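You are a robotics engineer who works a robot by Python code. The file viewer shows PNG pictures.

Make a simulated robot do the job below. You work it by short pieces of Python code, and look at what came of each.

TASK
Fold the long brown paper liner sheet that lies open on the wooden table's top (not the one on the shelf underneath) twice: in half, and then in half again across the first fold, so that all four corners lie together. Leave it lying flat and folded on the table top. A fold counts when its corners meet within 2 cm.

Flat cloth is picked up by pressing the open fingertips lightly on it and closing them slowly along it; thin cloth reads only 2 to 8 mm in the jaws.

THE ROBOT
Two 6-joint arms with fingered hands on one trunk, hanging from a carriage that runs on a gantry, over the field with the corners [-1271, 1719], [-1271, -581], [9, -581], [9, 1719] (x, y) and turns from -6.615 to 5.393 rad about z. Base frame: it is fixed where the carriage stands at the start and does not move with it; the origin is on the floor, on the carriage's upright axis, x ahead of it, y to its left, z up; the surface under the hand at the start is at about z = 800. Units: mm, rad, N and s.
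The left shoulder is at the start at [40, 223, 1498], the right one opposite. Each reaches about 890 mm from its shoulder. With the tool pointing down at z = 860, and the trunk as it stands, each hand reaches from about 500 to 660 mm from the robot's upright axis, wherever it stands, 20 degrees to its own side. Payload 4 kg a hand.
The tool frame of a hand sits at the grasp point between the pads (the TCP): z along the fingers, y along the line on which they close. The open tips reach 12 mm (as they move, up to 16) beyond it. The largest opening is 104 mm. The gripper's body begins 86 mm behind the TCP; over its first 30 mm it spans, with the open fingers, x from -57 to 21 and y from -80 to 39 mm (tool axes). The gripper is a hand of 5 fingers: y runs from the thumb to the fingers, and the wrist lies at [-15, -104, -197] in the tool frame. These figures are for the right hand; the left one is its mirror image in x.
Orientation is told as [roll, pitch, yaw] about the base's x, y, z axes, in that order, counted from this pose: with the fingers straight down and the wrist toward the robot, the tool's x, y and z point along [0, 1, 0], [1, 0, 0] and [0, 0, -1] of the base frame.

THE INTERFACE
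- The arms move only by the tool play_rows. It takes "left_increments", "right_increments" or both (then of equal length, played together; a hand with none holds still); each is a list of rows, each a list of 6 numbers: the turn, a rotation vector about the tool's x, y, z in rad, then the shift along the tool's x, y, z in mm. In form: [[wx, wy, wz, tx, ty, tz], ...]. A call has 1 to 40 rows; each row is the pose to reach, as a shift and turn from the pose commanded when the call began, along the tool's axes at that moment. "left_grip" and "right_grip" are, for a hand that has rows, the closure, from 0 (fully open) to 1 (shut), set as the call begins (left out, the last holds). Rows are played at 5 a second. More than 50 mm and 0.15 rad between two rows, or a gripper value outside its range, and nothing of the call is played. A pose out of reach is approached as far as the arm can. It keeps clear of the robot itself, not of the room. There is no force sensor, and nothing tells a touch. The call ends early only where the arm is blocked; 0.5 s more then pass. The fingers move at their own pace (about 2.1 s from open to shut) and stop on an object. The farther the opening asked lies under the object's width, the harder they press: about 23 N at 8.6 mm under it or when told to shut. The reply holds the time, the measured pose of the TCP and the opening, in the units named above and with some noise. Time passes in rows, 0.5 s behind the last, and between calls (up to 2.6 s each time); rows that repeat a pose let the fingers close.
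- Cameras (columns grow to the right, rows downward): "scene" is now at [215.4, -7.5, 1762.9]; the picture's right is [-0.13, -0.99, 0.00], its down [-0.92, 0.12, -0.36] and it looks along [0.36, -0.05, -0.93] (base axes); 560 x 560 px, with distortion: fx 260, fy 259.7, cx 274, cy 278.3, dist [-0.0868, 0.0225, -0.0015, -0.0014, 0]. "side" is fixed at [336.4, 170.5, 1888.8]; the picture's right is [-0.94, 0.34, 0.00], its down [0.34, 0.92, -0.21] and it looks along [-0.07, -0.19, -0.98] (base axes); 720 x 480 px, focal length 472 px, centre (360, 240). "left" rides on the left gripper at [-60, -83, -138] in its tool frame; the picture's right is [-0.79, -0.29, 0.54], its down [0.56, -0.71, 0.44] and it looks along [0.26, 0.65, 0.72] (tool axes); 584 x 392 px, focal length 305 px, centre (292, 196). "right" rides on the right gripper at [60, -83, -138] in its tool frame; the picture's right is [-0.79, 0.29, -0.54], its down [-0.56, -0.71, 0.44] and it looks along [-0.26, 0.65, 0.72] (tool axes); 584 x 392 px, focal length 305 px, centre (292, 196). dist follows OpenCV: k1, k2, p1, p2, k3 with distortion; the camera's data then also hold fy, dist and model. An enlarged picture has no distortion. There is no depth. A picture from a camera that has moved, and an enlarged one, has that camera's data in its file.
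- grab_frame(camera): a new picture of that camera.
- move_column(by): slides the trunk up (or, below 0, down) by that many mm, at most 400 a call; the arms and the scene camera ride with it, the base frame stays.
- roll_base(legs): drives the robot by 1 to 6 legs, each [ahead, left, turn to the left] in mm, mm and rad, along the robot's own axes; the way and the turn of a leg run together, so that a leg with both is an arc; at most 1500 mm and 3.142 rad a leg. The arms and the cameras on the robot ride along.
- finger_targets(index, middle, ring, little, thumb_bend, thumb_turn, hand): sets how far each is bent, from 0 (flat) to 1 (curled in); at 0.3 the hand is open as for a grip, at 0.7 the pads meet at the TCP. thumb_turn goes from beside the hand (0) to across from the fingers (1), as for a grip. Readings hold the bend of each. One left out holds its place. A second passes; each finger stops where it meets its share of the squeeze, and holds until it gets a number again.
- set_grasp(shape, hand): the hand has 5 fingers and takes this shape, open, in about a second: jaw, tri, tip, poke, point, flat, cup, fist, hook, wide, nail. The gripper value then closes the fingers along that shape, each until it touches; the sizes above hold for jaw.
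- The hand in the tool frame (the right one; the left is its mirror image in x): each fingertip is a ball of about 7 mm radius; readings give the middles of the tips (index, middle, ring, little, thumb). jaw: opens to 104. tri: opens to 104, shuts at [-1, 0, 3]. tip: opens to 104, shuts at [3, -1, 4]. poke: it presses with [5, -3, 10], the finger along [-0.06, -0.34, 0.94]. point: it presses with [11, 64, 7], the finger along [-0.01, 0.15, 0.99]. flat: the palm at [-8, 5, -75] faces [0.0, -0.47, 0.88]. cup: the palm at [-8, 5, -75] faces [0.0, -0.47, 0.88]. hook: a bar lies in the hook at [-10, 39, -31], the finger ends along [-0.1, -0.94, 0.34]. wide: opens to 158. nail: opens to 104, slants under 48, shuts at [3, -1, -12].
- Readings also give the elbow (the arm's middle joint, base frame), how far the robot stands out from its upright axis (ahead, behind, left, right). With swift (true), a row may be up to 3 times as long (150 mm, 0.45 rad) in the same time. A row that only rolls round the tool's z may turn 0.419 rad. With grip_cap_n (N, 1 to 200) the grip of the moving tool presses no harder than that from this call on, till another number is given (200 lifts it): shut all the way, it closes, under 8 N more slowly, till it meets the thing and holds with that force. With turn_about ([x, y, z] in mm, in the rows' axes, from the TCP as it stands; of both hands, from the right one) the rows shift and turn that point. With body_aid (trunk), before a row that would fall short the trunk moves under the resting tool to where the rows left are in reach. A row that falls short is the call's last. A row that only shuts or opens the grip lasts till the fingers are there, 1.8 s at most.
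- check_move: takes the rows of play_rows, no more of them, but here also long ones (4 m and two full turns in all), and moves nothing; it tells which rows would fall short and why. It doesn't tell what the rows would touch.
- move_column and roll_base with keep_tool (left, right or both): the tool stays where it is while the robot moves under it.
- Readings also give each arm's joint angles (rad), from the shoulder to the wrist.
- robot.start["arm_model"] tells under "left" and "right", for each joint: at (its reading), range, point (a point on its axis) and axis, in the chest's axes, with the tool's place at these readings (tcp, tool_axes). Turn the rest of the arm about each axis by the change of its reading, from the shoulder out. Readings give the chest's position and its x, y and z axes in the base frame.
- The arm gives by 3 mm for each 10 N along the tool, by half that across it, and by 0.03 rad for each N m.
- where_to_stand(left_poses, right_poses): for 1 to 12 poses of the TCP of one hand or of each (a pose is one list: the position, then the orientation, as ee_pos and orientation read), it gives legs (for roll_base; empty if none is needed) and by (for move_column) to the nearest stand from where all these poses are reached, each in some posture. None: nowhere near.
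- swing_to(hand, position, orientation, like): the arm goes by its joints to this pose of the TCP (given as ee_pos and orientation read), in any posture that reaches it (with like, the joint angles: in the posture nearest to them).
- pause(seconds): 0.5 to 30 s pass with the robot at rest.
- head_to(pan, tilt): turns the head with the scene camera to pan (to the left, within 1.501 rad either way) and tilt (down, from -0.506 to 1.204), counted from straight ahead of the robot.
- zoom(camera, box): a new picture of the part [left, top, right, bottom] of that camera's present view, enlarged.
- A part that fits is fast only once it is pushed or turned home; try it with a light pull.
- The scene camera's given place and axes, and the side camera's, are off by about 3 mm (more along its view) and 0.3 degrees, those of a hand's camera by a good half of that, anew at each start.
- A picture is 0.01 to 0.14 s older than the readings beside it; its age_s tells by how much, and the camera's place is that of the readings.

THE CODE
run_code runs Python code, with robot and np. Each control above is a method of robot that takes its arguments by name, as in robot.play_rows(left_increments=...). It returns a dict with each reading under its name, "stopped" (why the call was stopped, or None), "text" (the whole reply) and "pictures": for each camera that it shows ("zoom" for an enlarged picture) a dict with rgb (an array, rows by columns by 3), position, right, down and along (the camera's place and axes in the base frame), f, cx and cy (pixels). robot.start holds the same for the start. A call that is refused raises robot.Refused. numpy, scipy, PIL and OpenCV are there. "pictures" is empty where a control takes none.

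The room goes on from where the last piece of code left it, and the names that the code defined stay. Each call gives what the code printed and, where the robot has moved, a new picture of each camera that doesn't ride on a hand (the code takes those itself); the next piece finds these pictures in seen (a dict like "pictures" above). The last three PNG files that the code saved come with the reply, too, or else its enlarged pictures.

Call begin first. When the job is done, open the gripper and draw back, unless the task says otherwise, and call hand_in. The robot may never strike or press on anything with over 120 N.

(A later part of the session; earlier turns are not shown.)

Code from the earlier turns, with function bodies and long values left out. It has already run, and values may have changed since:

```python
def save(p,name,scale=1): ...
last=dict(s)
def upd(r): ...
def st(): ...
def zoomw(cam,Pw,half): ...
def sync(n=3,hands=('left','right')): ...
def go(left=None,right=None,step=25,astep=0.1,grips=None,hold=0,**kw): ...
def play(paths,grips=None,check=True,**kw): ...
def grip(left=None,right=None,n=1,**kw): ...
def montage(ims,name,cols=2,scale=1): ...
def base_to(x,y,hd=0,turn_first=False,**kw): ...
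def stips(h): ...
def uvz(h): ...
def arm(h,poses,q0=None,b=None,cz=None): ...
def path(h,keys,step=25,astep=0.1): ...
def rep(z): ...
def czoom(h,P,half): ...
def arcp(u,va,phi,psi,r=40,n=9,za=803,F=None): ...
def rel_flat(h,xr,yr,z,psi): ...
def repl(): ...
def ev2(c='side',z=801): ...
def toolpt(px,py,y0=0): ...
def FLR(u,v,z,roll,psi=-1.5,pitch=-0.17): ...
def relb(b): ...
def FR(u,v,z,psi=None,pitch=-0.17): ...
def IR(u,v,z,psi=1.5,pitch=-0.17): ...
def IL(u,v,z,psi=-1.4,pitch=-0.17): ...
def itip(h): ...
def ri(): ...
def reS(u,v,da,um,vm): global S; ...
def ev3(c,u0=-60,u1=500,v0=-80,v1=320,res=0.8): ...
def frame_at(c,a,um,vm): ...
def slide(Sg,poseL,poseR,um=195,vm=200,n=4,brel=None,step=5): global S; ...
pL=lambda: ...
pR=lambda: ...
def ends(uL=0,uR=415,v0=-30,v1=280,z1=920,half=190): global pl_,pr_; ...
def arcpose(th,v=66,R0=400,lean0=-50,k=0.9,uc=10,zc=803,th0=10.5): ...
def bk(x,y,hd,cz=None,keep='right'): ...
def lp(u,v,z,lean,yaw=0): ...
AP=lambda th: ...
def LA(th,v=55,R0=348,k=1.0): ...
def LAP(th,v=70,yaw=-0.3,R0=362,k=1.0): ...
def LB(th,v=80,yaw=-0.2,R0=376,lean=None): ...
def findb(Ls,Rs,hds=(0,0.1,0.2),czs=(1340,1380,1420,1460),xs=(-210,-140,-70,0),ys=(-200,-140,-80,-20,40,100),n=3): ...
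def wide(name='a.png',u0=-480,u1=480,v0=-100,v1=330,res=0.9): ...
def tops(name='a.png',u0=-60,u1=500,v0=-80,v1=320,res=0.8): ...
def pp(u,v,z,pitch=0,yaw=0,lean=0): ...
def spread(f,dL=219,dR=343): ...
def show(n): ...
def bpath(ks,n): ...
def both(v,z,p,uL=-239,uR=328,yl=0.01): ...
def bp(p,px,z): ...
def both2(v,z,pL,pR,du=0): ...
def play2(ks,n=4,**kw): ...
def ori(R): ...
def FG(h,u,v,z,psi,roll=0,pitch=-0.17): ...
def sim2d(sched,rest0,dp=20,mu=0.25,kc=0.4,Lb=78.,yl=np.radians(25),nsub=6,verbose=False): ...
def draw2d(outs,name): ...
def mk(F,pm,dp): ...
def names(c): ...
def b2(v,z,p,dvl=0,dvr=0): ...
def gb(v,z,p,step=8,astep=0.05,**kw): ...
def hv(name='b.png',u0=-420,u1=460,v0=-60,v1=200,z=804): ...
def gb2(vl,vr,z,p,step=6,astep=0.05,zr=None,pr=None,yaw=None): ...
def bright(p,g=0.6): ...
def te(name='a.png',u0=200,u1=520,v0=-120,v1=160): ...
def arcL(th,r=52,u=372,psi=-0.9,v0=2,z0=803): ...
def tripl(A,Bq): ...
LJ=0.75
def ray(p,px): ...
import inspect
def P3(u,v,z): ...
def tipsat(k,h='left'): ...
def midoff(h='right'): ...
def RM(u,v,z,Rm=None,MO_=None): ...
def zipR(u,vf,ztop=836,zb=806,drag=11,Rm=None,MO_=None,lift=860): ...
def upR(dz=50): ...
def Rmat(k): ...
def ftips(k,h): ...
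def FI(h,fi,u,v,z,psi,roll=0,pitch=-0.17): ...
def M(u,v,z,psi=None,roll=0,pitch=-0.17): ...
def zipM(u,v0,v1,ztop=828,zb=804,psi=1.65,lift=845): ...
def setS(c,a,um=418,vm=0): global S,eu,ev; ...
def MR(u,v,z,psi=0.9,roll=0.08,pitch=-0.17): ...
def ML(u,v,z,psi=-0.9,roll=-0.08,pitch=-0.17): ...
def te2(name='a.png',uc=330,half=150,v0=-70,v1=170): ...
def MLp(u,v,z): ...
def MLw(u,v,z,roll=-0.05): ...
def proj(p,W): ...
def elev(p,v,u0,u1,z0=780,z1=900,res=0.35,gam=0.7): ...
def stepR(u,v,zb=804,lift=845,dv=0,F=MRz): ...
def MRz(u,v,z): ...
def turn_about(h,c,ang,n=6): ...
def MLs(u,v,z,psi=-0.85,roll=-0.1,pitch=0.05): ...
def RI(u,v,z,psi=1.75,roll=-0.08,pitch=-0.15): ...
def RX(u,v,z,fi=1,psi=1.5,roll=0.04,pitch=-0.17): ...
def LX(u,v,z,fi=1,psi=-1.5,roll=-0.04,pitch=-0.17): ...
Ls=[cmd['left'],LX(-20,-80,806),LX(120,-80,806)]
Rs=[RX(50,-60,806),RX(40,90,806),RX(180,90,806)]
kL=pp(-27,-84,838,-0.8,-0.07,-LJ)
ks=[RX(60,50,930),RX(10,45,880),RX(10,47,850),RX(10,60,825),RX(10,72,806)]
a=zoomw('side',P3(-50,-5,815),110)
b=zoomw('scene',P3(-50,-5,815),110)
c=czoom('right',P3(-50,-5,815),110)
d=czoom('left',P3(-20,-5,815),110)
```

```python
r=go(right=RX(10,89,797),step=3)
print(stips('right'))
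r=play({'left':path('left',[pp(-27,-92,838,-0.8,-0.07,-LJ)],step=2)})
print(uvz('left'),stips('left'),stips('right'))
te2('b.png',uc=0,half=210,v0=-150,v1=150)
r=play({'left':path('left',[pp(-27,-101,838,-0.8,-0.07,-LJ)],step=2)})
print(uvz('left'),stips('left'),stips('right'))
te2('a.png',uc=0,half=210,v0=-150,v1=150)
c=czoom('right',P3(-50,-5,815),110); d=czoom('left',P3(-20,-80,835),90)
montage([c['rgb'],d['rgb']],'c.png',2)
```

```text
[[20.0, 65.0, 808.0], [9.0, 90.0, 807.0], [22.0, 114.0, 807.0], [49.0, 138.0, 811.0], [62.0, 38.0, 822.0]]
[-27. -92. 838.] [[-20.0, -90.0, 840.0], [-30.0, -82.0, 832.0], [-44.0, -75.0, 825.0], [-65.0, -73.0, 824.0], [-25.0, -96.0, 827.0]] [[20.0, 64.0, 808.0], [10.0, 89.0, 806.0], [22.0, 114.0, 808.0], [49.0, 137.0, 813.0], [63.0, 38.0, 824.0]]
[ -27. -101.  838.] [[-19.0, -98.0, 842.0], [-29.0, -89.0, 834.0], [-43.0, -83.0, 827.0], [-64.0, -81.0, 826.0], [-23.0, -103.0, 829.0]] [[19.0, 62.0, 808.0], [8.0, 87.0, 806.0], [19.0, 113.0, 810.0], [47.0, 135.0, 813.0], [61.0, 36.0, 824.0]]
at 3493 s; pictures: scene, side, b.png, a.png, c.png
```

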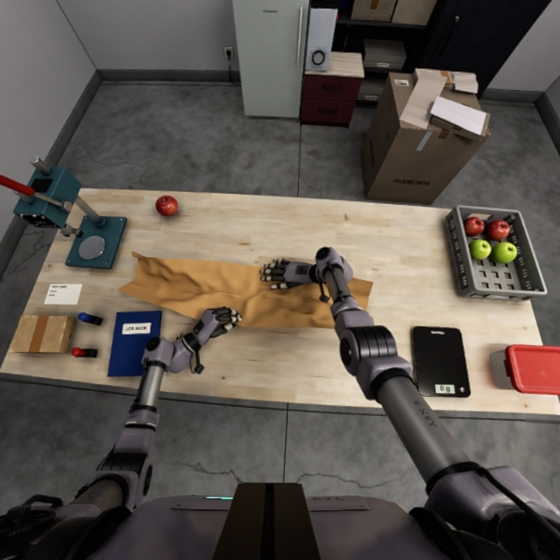

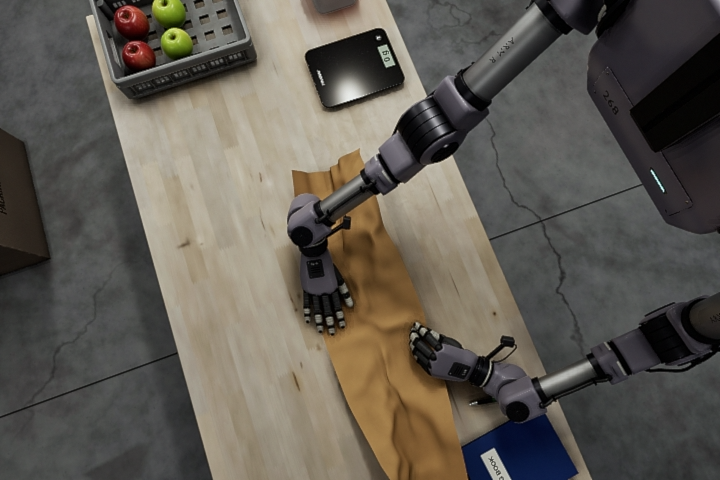

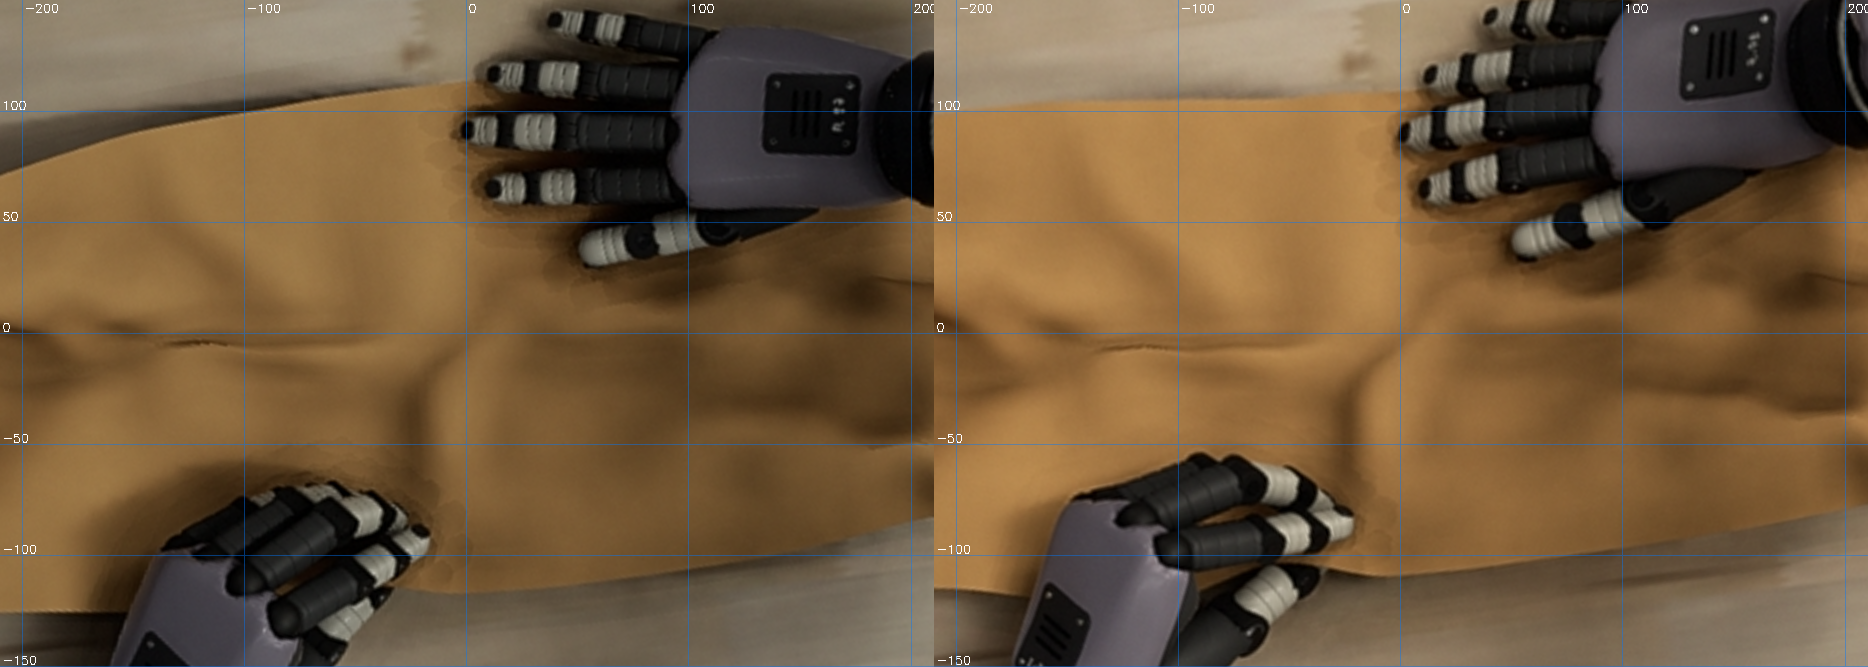

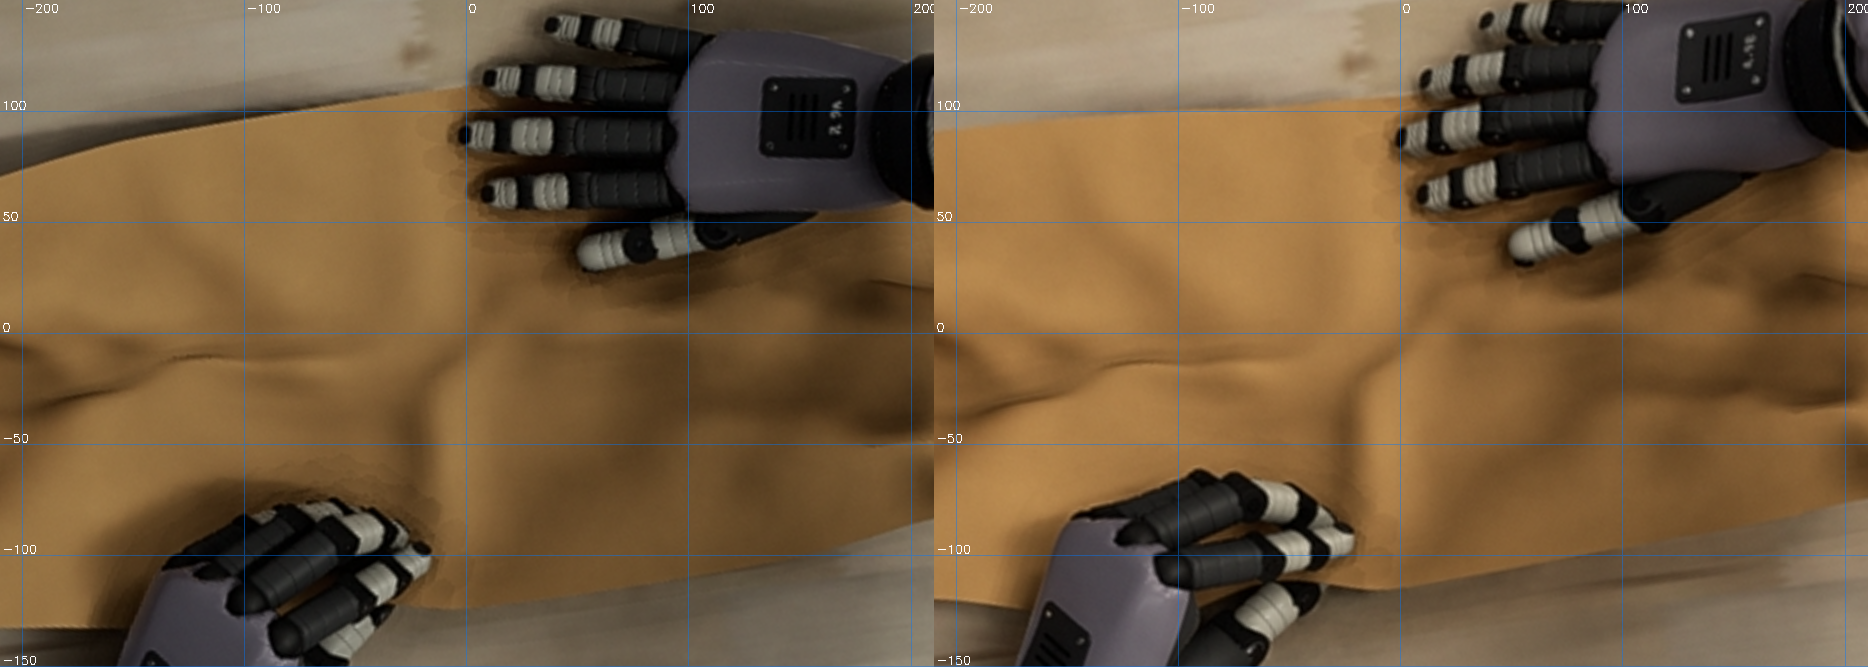

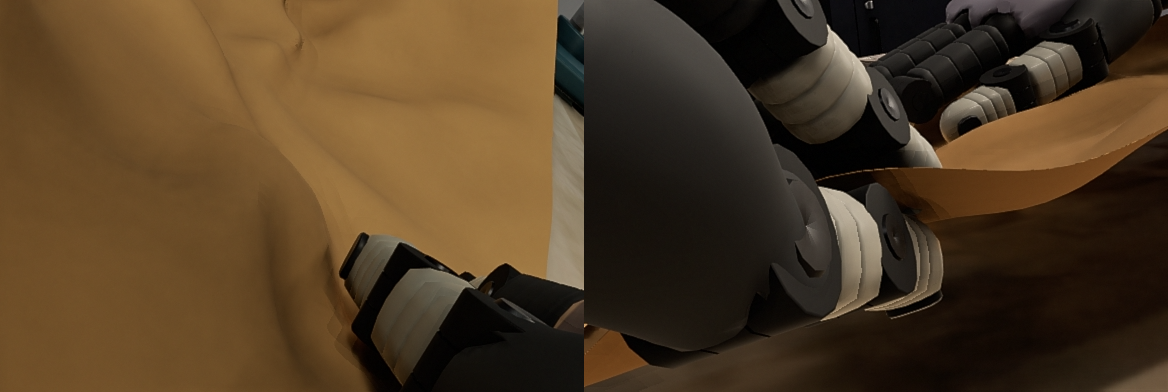

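```python
r=go(right=RX(10,90,795),step=3)
r=play({'left':path('left',[pp(-27,-109,835,-0.8,-0.07,-LJ)],step=2)})
print(uvz('left'),stips('left'),stips('right'))
te2('b.png',uc=0,half=210,v0=-160,v1=140)
r=play({'left':path('left',[pp(-27,-101,838,-0.8,-0.07,-LJ)],step=4)})
r=play({'right':path('right',[RX(10,88,830),RX(50,70,900),RX(110,0,930)],step=15)})
wide('c.png',u0=-500,u1=500,v0=-240,v1=240)
```

```text
[ -27. -109.  835.] [[-19.0, -104.0, 839.0], [-29.0, -94.0, 832.0], [-43.0, -90.0, 825.0], [-64.0, -87.0, 823.0], [-24.0, -109.0, 826.0]] [[20.0, 63.0, 809.0], [8.0, 89.0, 806.0], [18.0, 113.0, 808.0], [46.0, 136.0, 813.0], [61.0, 37.0, 823.0]]
at 3503 s; pictures: scene, side, b.png, c.png
```

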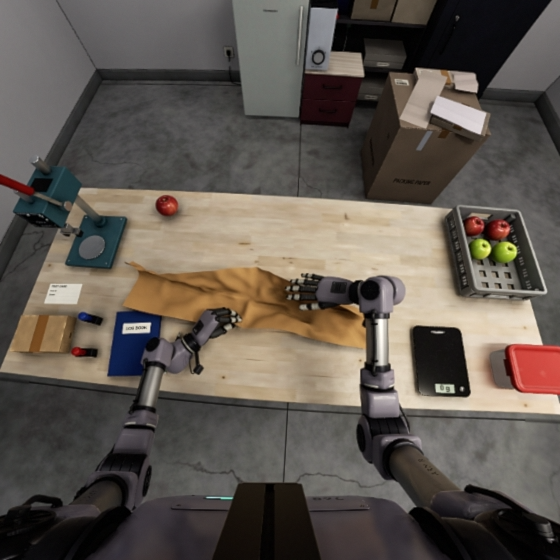

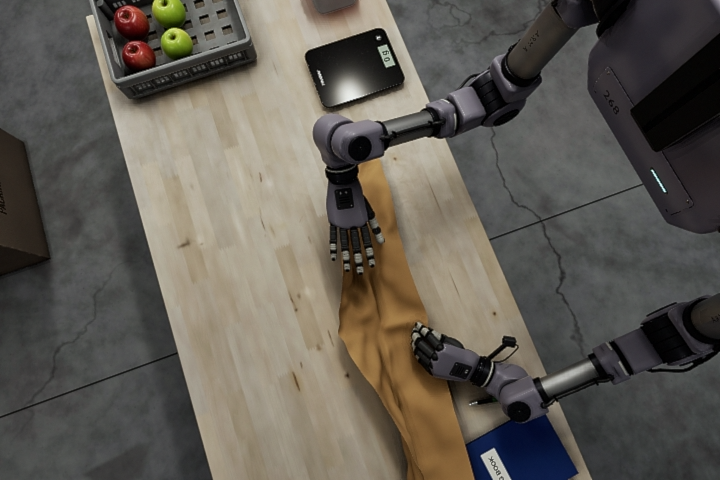

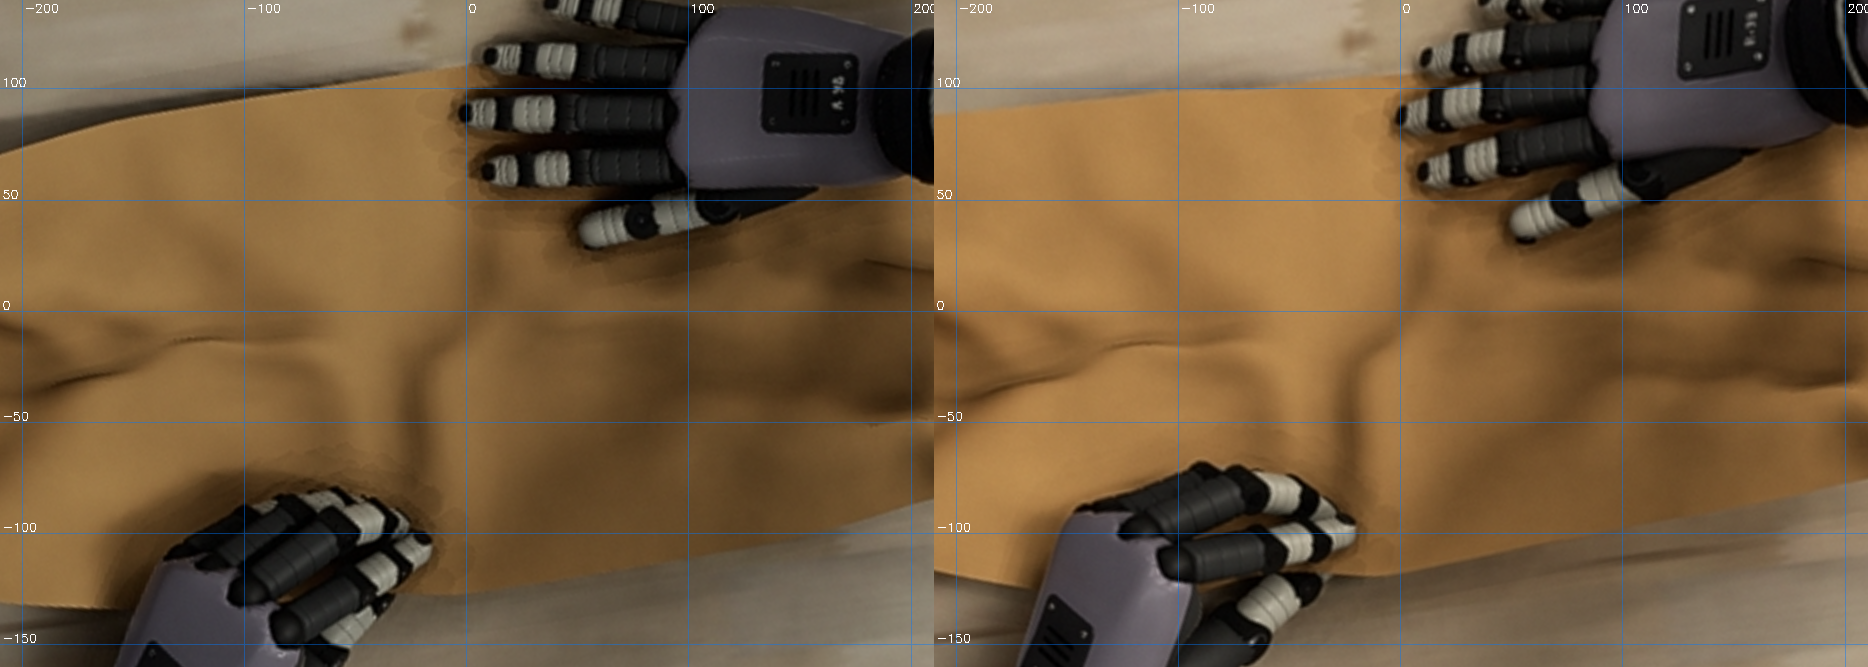

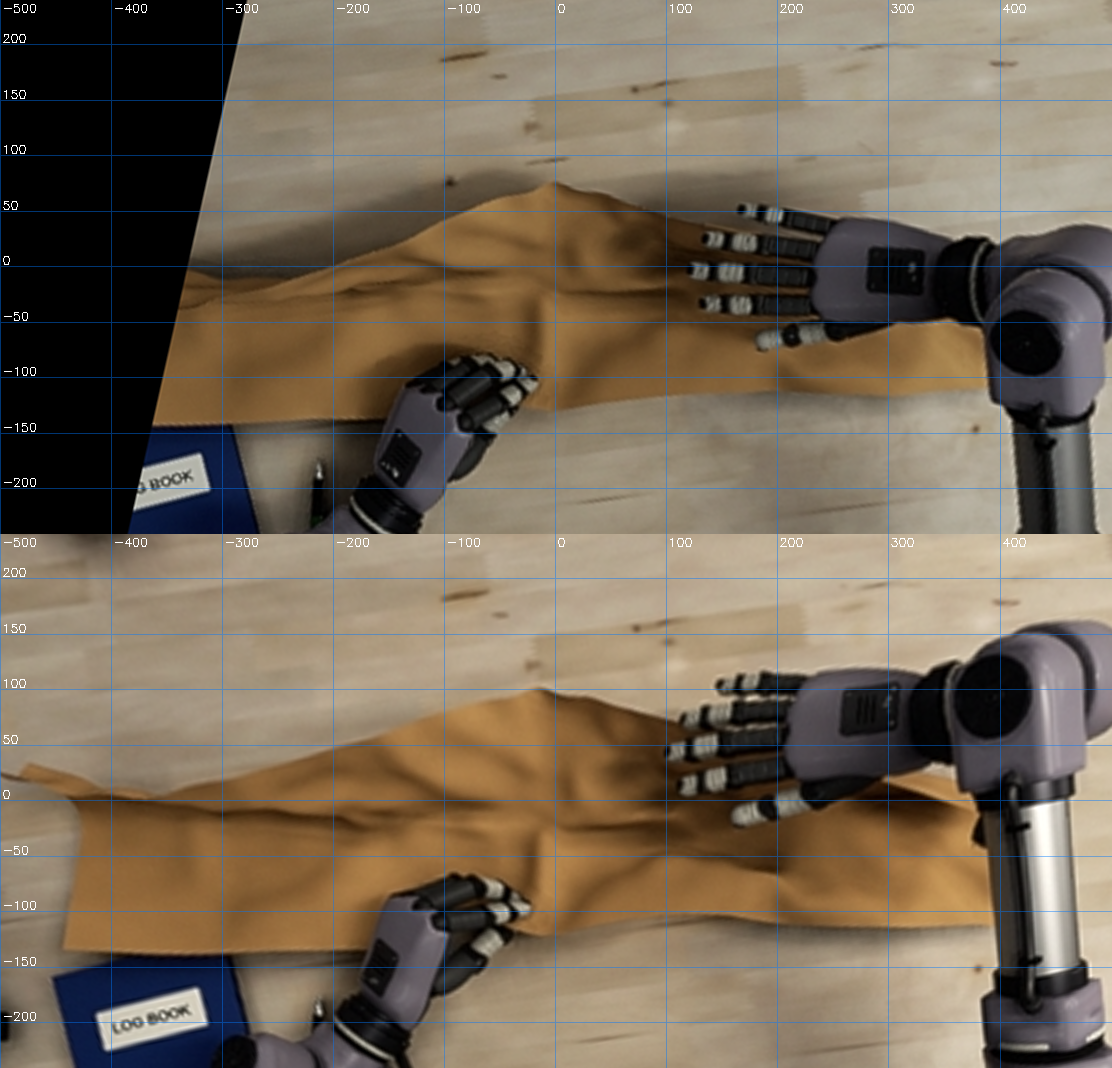

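```python
r=play({'left':path('left',[pp(-27,-90,845,-0.8,-0.07,-LJ)],step=6)})
grip(left=0.6,n=4)
r=play({'left':path('left',[pp(-35,-125,870,-0.8,-0.07,-LJ),pp(-60,-140,950,-0.5,-0.07,-0.6),pp(-200,-120,1020,-0.1,0,-0.3)],step=20)})
r=go(right=RX(330,-40,1030,psi=1.0),step=30)
r=robot.set_grasp(shape='jaw',hand='right'); upd(r)
wide('c.png',u0=-500,u1=500,v0=-240,v1=240)
st()
Ls=[pp(-300,0,812,0,0,0),pp(-200,0,812,0,0,0),pp(-200,0,950,0,0,0)]
Rs=[pp(190,-10,812,0,0,0),pp(100,-10,812,0,0,0),pp(100,-10,950,0,0,0)]
res=findb(Ls,Rs,hds=(-0.13,),czs=(1400,1440,1480,1520),xs=(-280,-230,-180,-130),ys=(200,230,260,290),n=5)
```

```text
Traceback (most recent call last):
  File "code509", line 4, in <module>
    r=go(right=RX(330,-40,1030,psi=1.0),step=30)
  File "code7", line 39, in go
    return play({h:interp(cmd[h],t,n)+[t]*hold for h,t in T.items()},grips,**kw)
  File "code9", line 12, in play
    if bad: raise RuntimeError('would fall short: %s'%bad)
            ^^^^^^^^^^^^^^^^^^^^^^^^^^^^^^^^^^^^^^^^^^^^^^
RuntimeError: would fall short: [('right hand would fall short', "row 8 (row 8: the arm can't take that pose from this posture; short by 20.0 mm and 0.035 rad; the last pose is in reach with the trunk moved by 50.0 mm; with body_aid the robot looks for a place from which the rows are in reach)")]
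at 3510 s; pictures: scene, side
```

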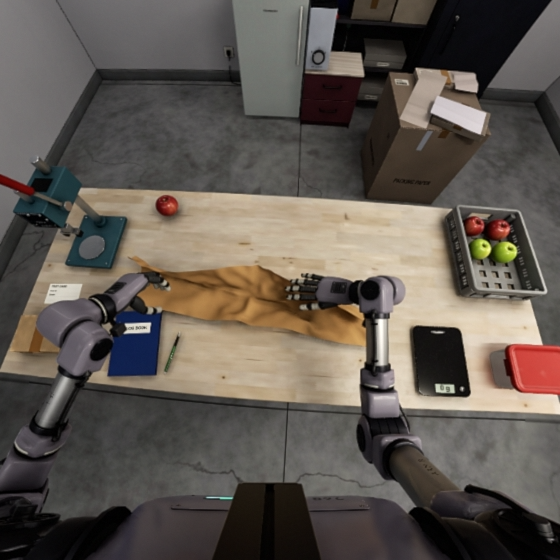

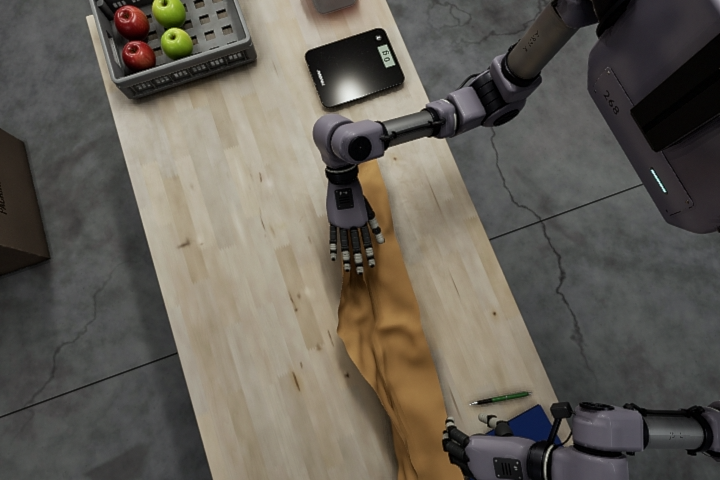

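```python
r=go(right=pp(260,-100,1000,-0.1,0.2,0.1),step=25)
r=robot.set_grasp(shape='jaw',hand='right'); upd(r)
wide('c.png',u0=-500,u1=500,v0=-240,v1=240)
st()
Ls=[pp(-330,0,812,0,0,0),pp(-230,0,812,0,0,0),pp(-230,0,950,0,0,0)]
Rs=[pp(190,-20,812,0,0,0),pp(100,-20,812,0,0,0),pp(100,-20,950,0,0,0)]
res=findb(Ls,Rs,hds=(-0.13,),czs=(1400,1440,1480,1520),xs=(-280,-230,-180,-130),ys=(220,250,280,310),n=5)
```

```text
Traceback (most recent call last):
  File "code510", line 1, in <module>
    r=go(right=pp(260,-100,1000,-0.1,0.2,0.1),step=25)
  File "code7", line 39, in go
    return play({h:interp(cmd[h],t,n)+[t]*hold for h,t in T.items()},grips,**kw)
  File "code9", line 12, in play
    if bad: raise RuntimeError('would fall short: %s'%bad)
            ^^^^^^^^^^^^^^^^^^^^^^^^^^^^^^^^^^^^^^^^^^^^^^
RuntimeError: would fall short: [('right hand would fall short', "row 9, 10, 11, 12, 13 (row 9: the arm would meet the robot's body; short by 11.0 mm and 0.105 rad; no clear posture reaches the last pose from here; it does with the tool turned by [-0.017, 0.262, 0.035] rad about the base axes; with body_aid the robot looks for a place from which the rows are in reach)")]
at 3510 s; pictures: scene, side
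```

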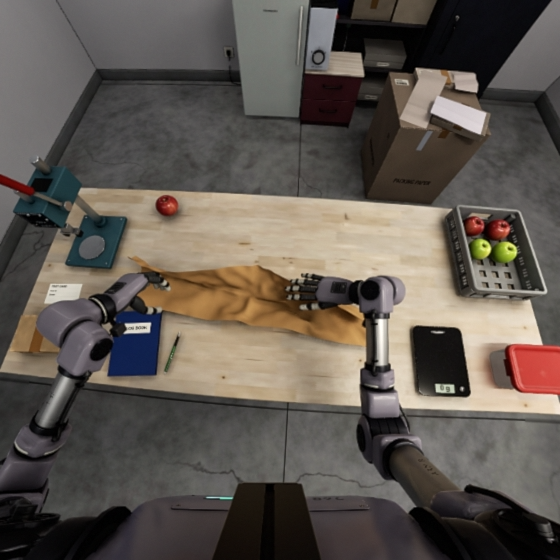

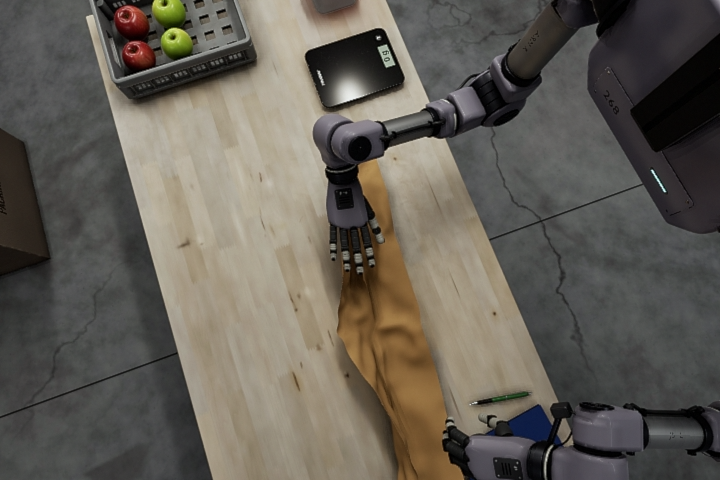

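```python
r=robot.move_column(by=70); upd(r); sync()
Ls=[pp(-330,0,812,0,0,0),pp(-230,0,812,0,0,0),pp(-230,0,950,0,0,0)]
Rs=[pp(190,-20,812,0,0,0),pp(100,-20,812,0,0,0),pp(100,-20,950,0,0,0)]
res=findb(Ls,Rs,hds=(-0.13,),czs=(1400,1440,1480,1520),xs=(-280,-230,-180,-130),ys=(220,250,280,310),n=5)
st()
```

```text
(-0.16, -0.13, 1440, -280, 310, [0.0, 0.19, 0.12, -0.28, 0.69, 1137.64, -0.53], [0.0, 0.25, 0.19, -0.21, 0.89, 1123.44, -0.6])
(-0.19, -0.13, 1480, -230, 310, [0.0, 0.16, 0.09, -0.31, 0.72, 1161.25, -0.44], [0.0, 0.22, 0.2, -0.2, 0.92, 1148.84, -0.51])
(-0.22, -0.13, 1520, -230, 310, [0.0, 0.01, 0.07, -0.29, 0.1, 1202.6, -0.09], [0.0, 0.09, 0.22, -0.18, 0.57, 1188.86, -0.28])
(-0.22, -0.13, 1520, -180, 310, [0.0, 0.1, 0.06, -0.34, 0.66, 1190.27, -0.31], [0.0, 0.17, 0.21, -0.19, 0.89, 1181.12, -0.39])
(-0.26, -0.13, 1480, -180, 310, [0.0, 0.2, 0.02, -0.38, 0.98, 1143.37, -0.51], [0.0, 0.26, 0.18, -0.22, 1.14, 1138.67, -0.57])
left [207.6, 360.5, 1090.1] [-0.303, -0.096, -0.127] w 40.5 q [-0.288, 0.717, 0.0, 2.307, 0.763, -1.054, 0.367]
right [257.3, -60.5, 962.7] [0.043, -0.171, 1.361] w 0.0 q [0.079, 0.023, 0.0, 1.789, 0.813, -1.607, -1.138]
base [-181.3, 46.2, 0.071] chest [-182.1, 46.5, 1459.9] t 3512.6
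at 3513 s; pictures: scene, side
```

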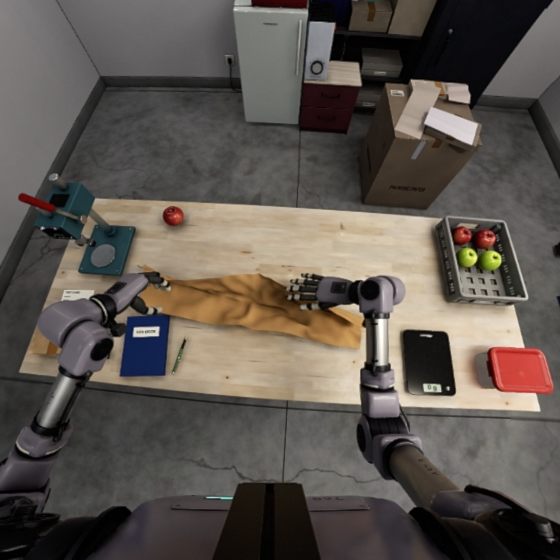

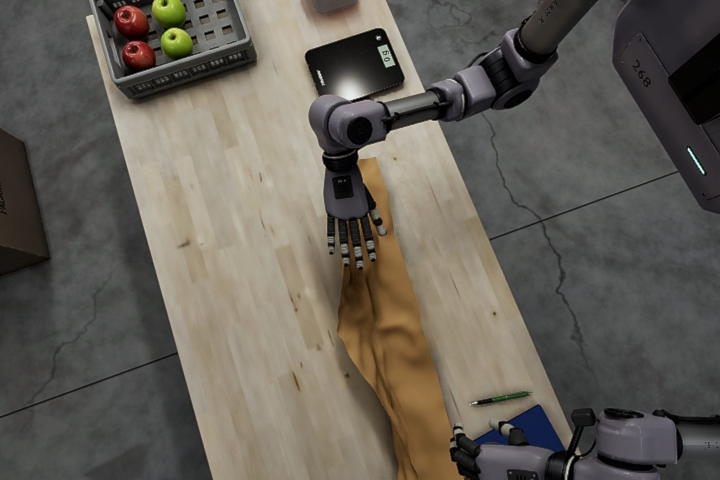

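```python
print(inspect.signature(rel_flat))
for b in [(-250,440,-0.13),(-230,470,-0.13)]:
    print(arm('right',[pp(190,-20,812,0,0,0),pp(-40,-20,812,0,0,0),pp(60,-20,950,0,0,0)],b=b,cz=1450))
base_to(-250,440,-0.13)
st()
r=go(right=pp(120,-60,1000,-0.05,0,0),step=25)
r=robot.set_grasp(shape='jaw',hand='right'); upd(r)
r=robot.move_column(by=1445-last['chest position'][2]); upd(r); sync()
st()
wide('c.png',u0=-500,u1=500,v0=-240,v1=240)
```

```text
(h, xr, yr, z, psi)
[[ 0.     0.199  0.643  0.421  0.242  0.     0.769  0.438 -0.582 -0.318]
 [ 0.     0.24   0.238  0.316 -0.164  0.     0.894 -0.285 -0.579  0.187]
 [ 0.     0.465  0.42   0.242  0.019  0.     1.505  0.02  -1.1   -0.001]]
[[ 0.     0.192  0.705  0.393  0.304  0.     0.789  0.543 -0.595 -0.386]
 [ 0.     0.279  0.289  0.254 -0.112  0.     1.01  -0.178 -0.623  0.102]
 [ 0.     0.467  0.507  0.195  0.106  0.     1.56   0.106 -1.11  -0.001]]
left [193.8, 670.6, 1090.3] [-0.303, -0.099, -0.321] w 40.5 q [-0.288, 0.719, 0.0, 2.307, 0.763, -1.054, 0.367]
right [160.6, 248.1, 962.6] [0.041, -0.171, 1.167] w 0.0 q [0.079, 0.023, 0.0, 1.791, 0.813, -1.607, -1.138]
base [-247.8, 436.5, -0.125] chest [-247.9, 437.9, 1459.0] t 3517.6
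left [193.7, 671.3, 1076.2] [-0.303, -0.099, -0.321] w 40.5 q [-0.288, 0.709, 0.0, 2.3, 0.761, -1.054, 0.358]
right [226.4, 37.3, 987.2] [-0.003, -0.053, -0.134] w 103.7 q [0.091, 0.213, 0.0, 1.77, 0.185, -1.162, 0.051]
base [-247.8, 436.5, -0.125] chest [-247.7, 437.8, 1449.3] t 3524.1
at 3524 s; pictures: scene, side, c.png
```

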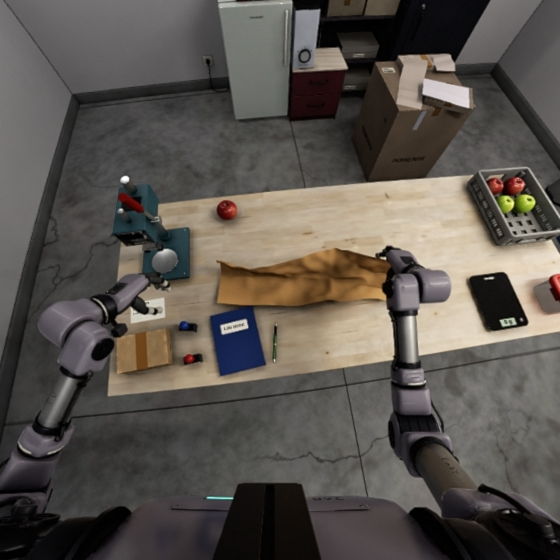

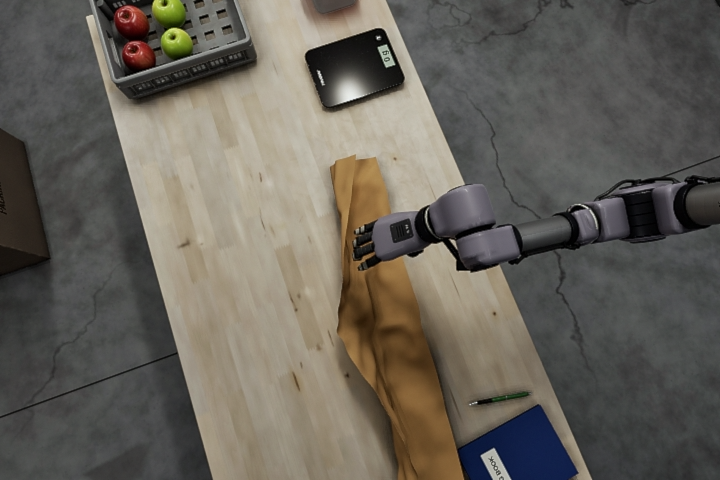

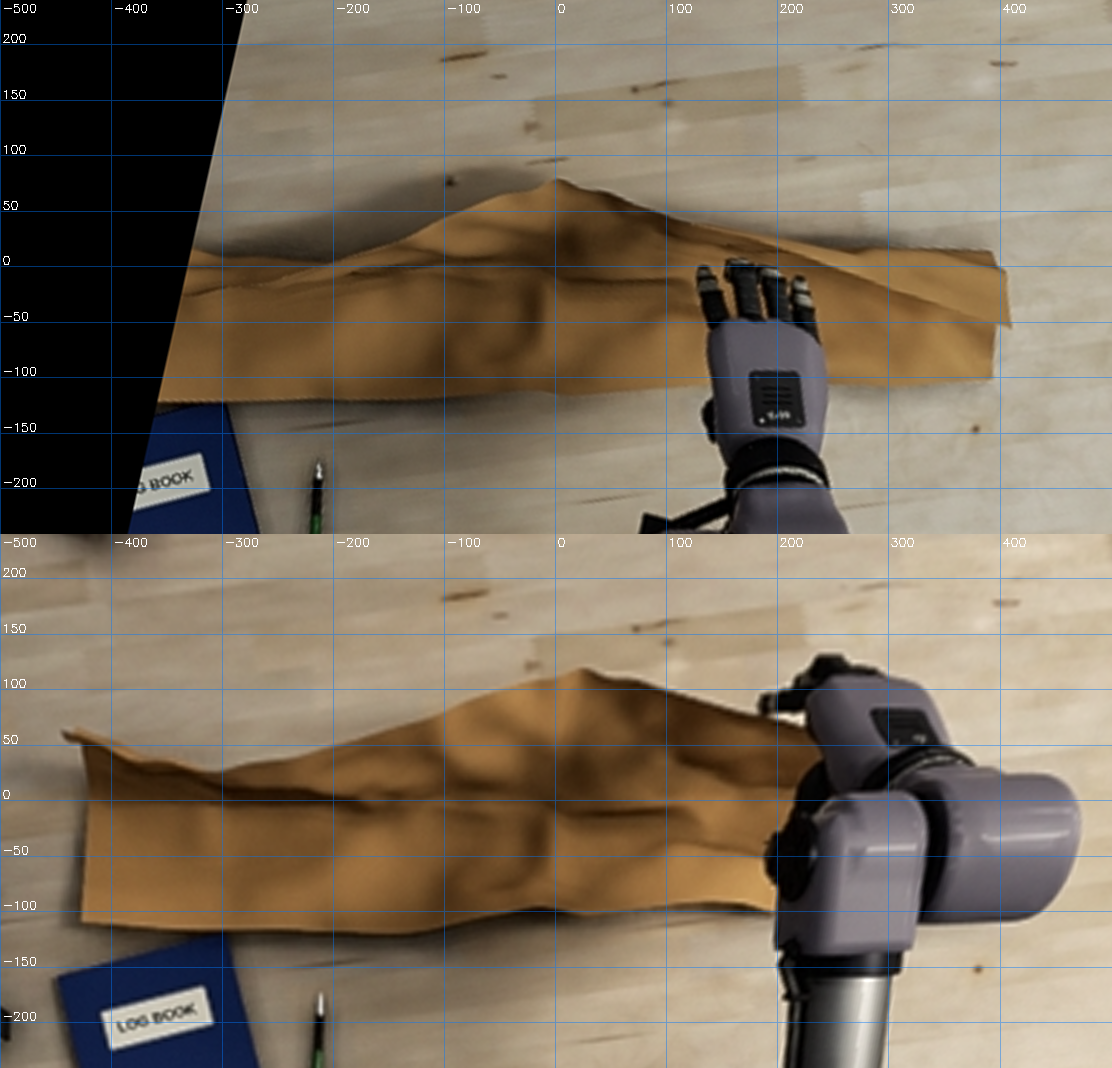

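```python
grip(right=0.9,n=3,grip_cap_n=200)
def J(u,v,z,pitch=0.0): return pp(u,v,z,pitch,0,0)
ks=[J(90,-35,900),J(90,-35,812)]
print(arm('right',ks))
r=play({'right':path('right',ks[:1],step=25)})
r=play({'right':path('right',ks[1:],step=10)})
print(stips('right'))
te2('b.png',uc=100,half=210,v0=-150,v1=150)
grip(right=0.0,n=10)
print(stips('right')); st()
te2('a.png',uc=100,half=210,v0=-150,v1=150)
c=czoom('right',P3(100,-20,810),130); save(c,'c.png')
```

```text
[[ 0.     0.44   0.488  0.186  0.087  0.     1.416  0.091 -0.957 -0.01 ]
 [ 0.     0.321  0.471  0.256  0.07   0.     1.036  0.102 -0.648 -0.051]]
[[83.0, -22.0, 809.0], [100.0, -22.0, 810.0], [118.0, -21.0, 812.0], [136.0, -21.0, 825.0], [90.0, -49.0, 809.0]]
[[78.0, 18.0, 807.0], [99.0, 24.0, 807.0], [119.0, 25.0, 811.0], [143.0, 20.0, 829.0], [89.0, -94.0, 811.0]]
left [193.8, 671.2, 1076.1] [-0.303, -0.099, -0.321] w 40.5 q [-0.288, 0.709, 0.0, 2.3, 0.761, -1.054, 0.358]
right [256.0, 64.2, 811.4] [0.002, -0.001, -0.124] w 96.9 q [0.26, 0.072, 0.0, 1.033, 0.115, -0.648, -0.065]
base [-247.8, 436.5, -0.125] chest [-247.7, 437.7, 1449.3] t 3540.3
at 3544 s; pictures: scene, side, b.png, a.png, c.png
```

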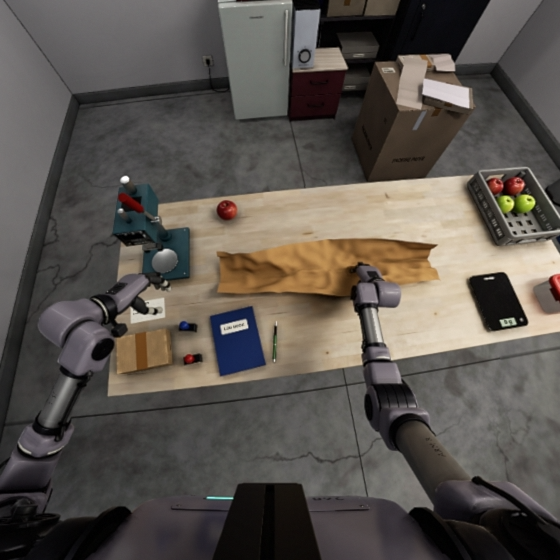

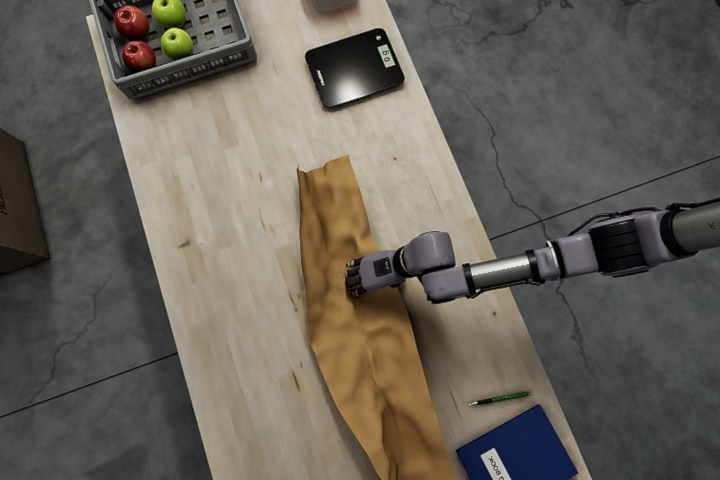

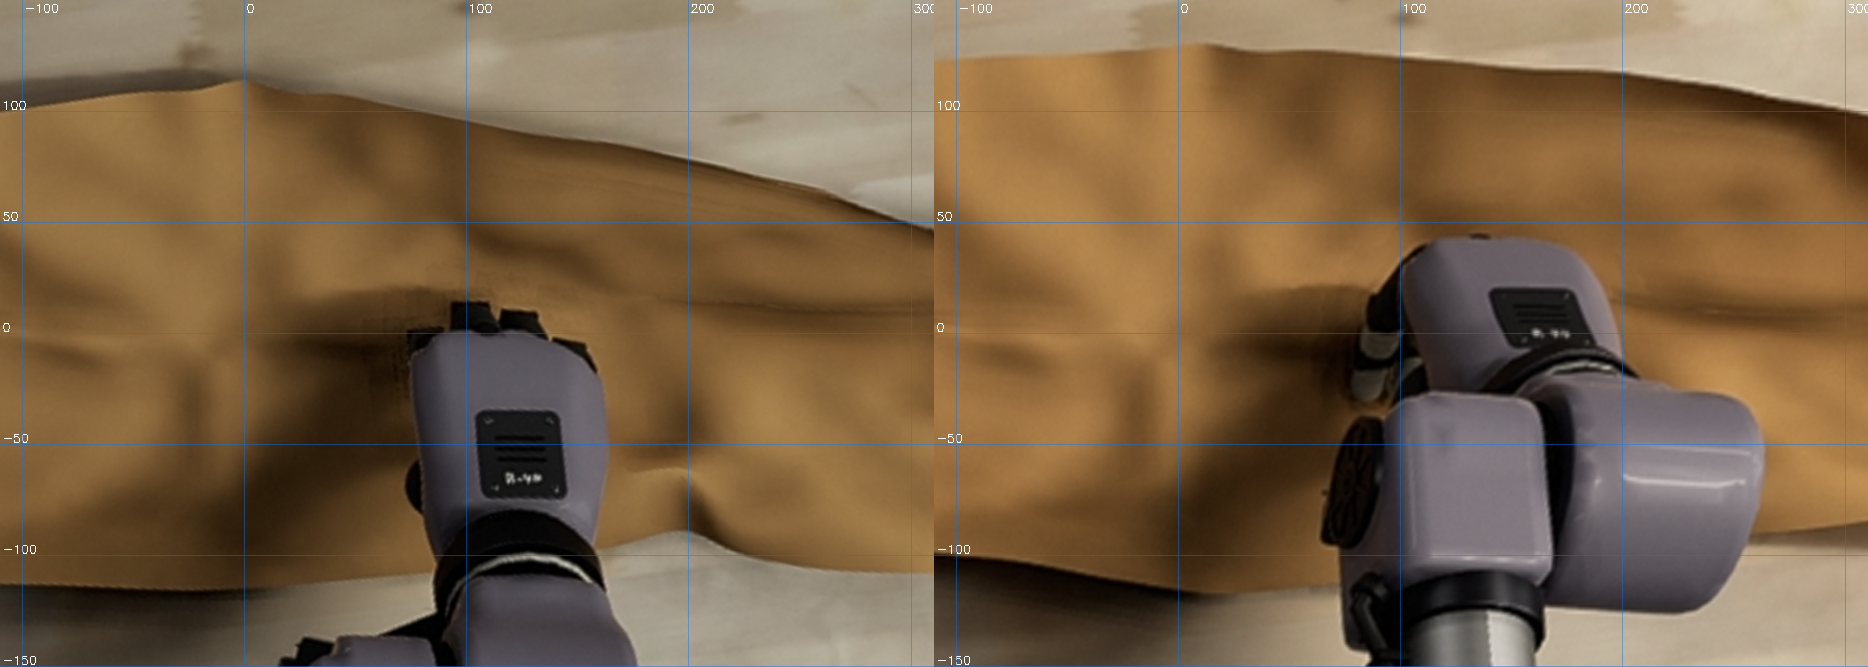

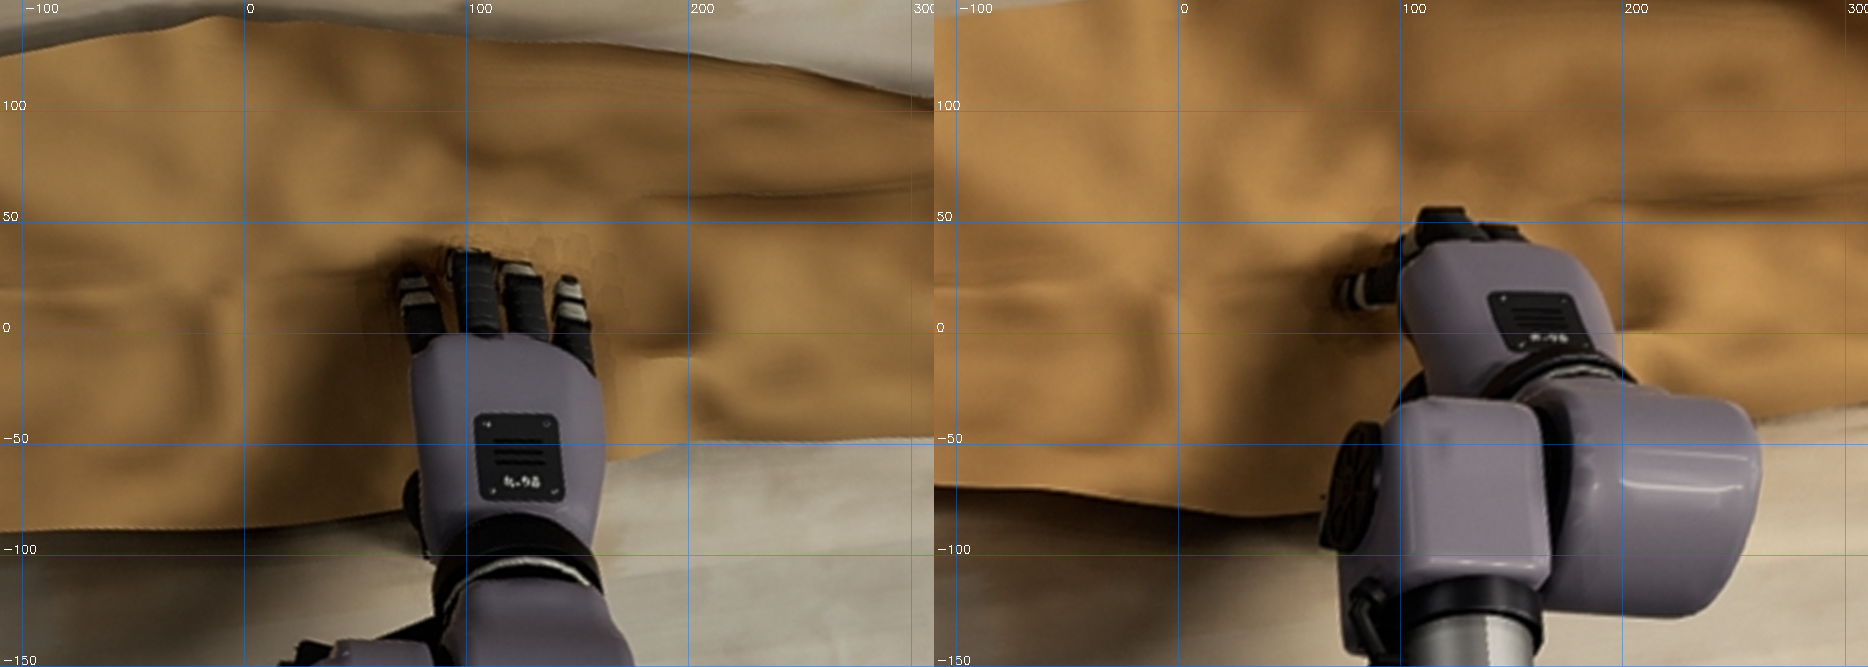

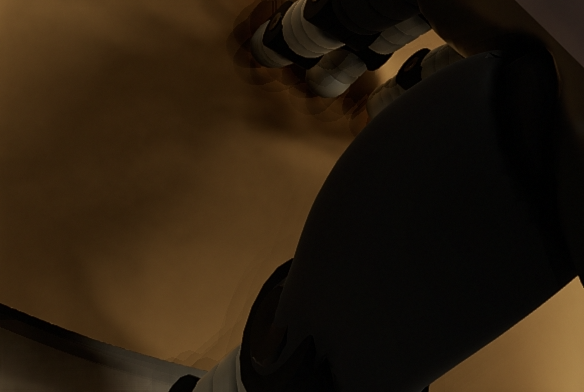

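```python
r=play({'right':path('right',[J(90,-35,840),J(90,-45,950),J(220,-150,1000)],step=22)})
wide('c.png',u0=-500,u1=500,v0=-200,v1=240)
te2('a.png',uc=60,half=210,v0=-110,v1=170)
```

```text
at 3555 s; pictures: scene, side, c.png, a.png
```

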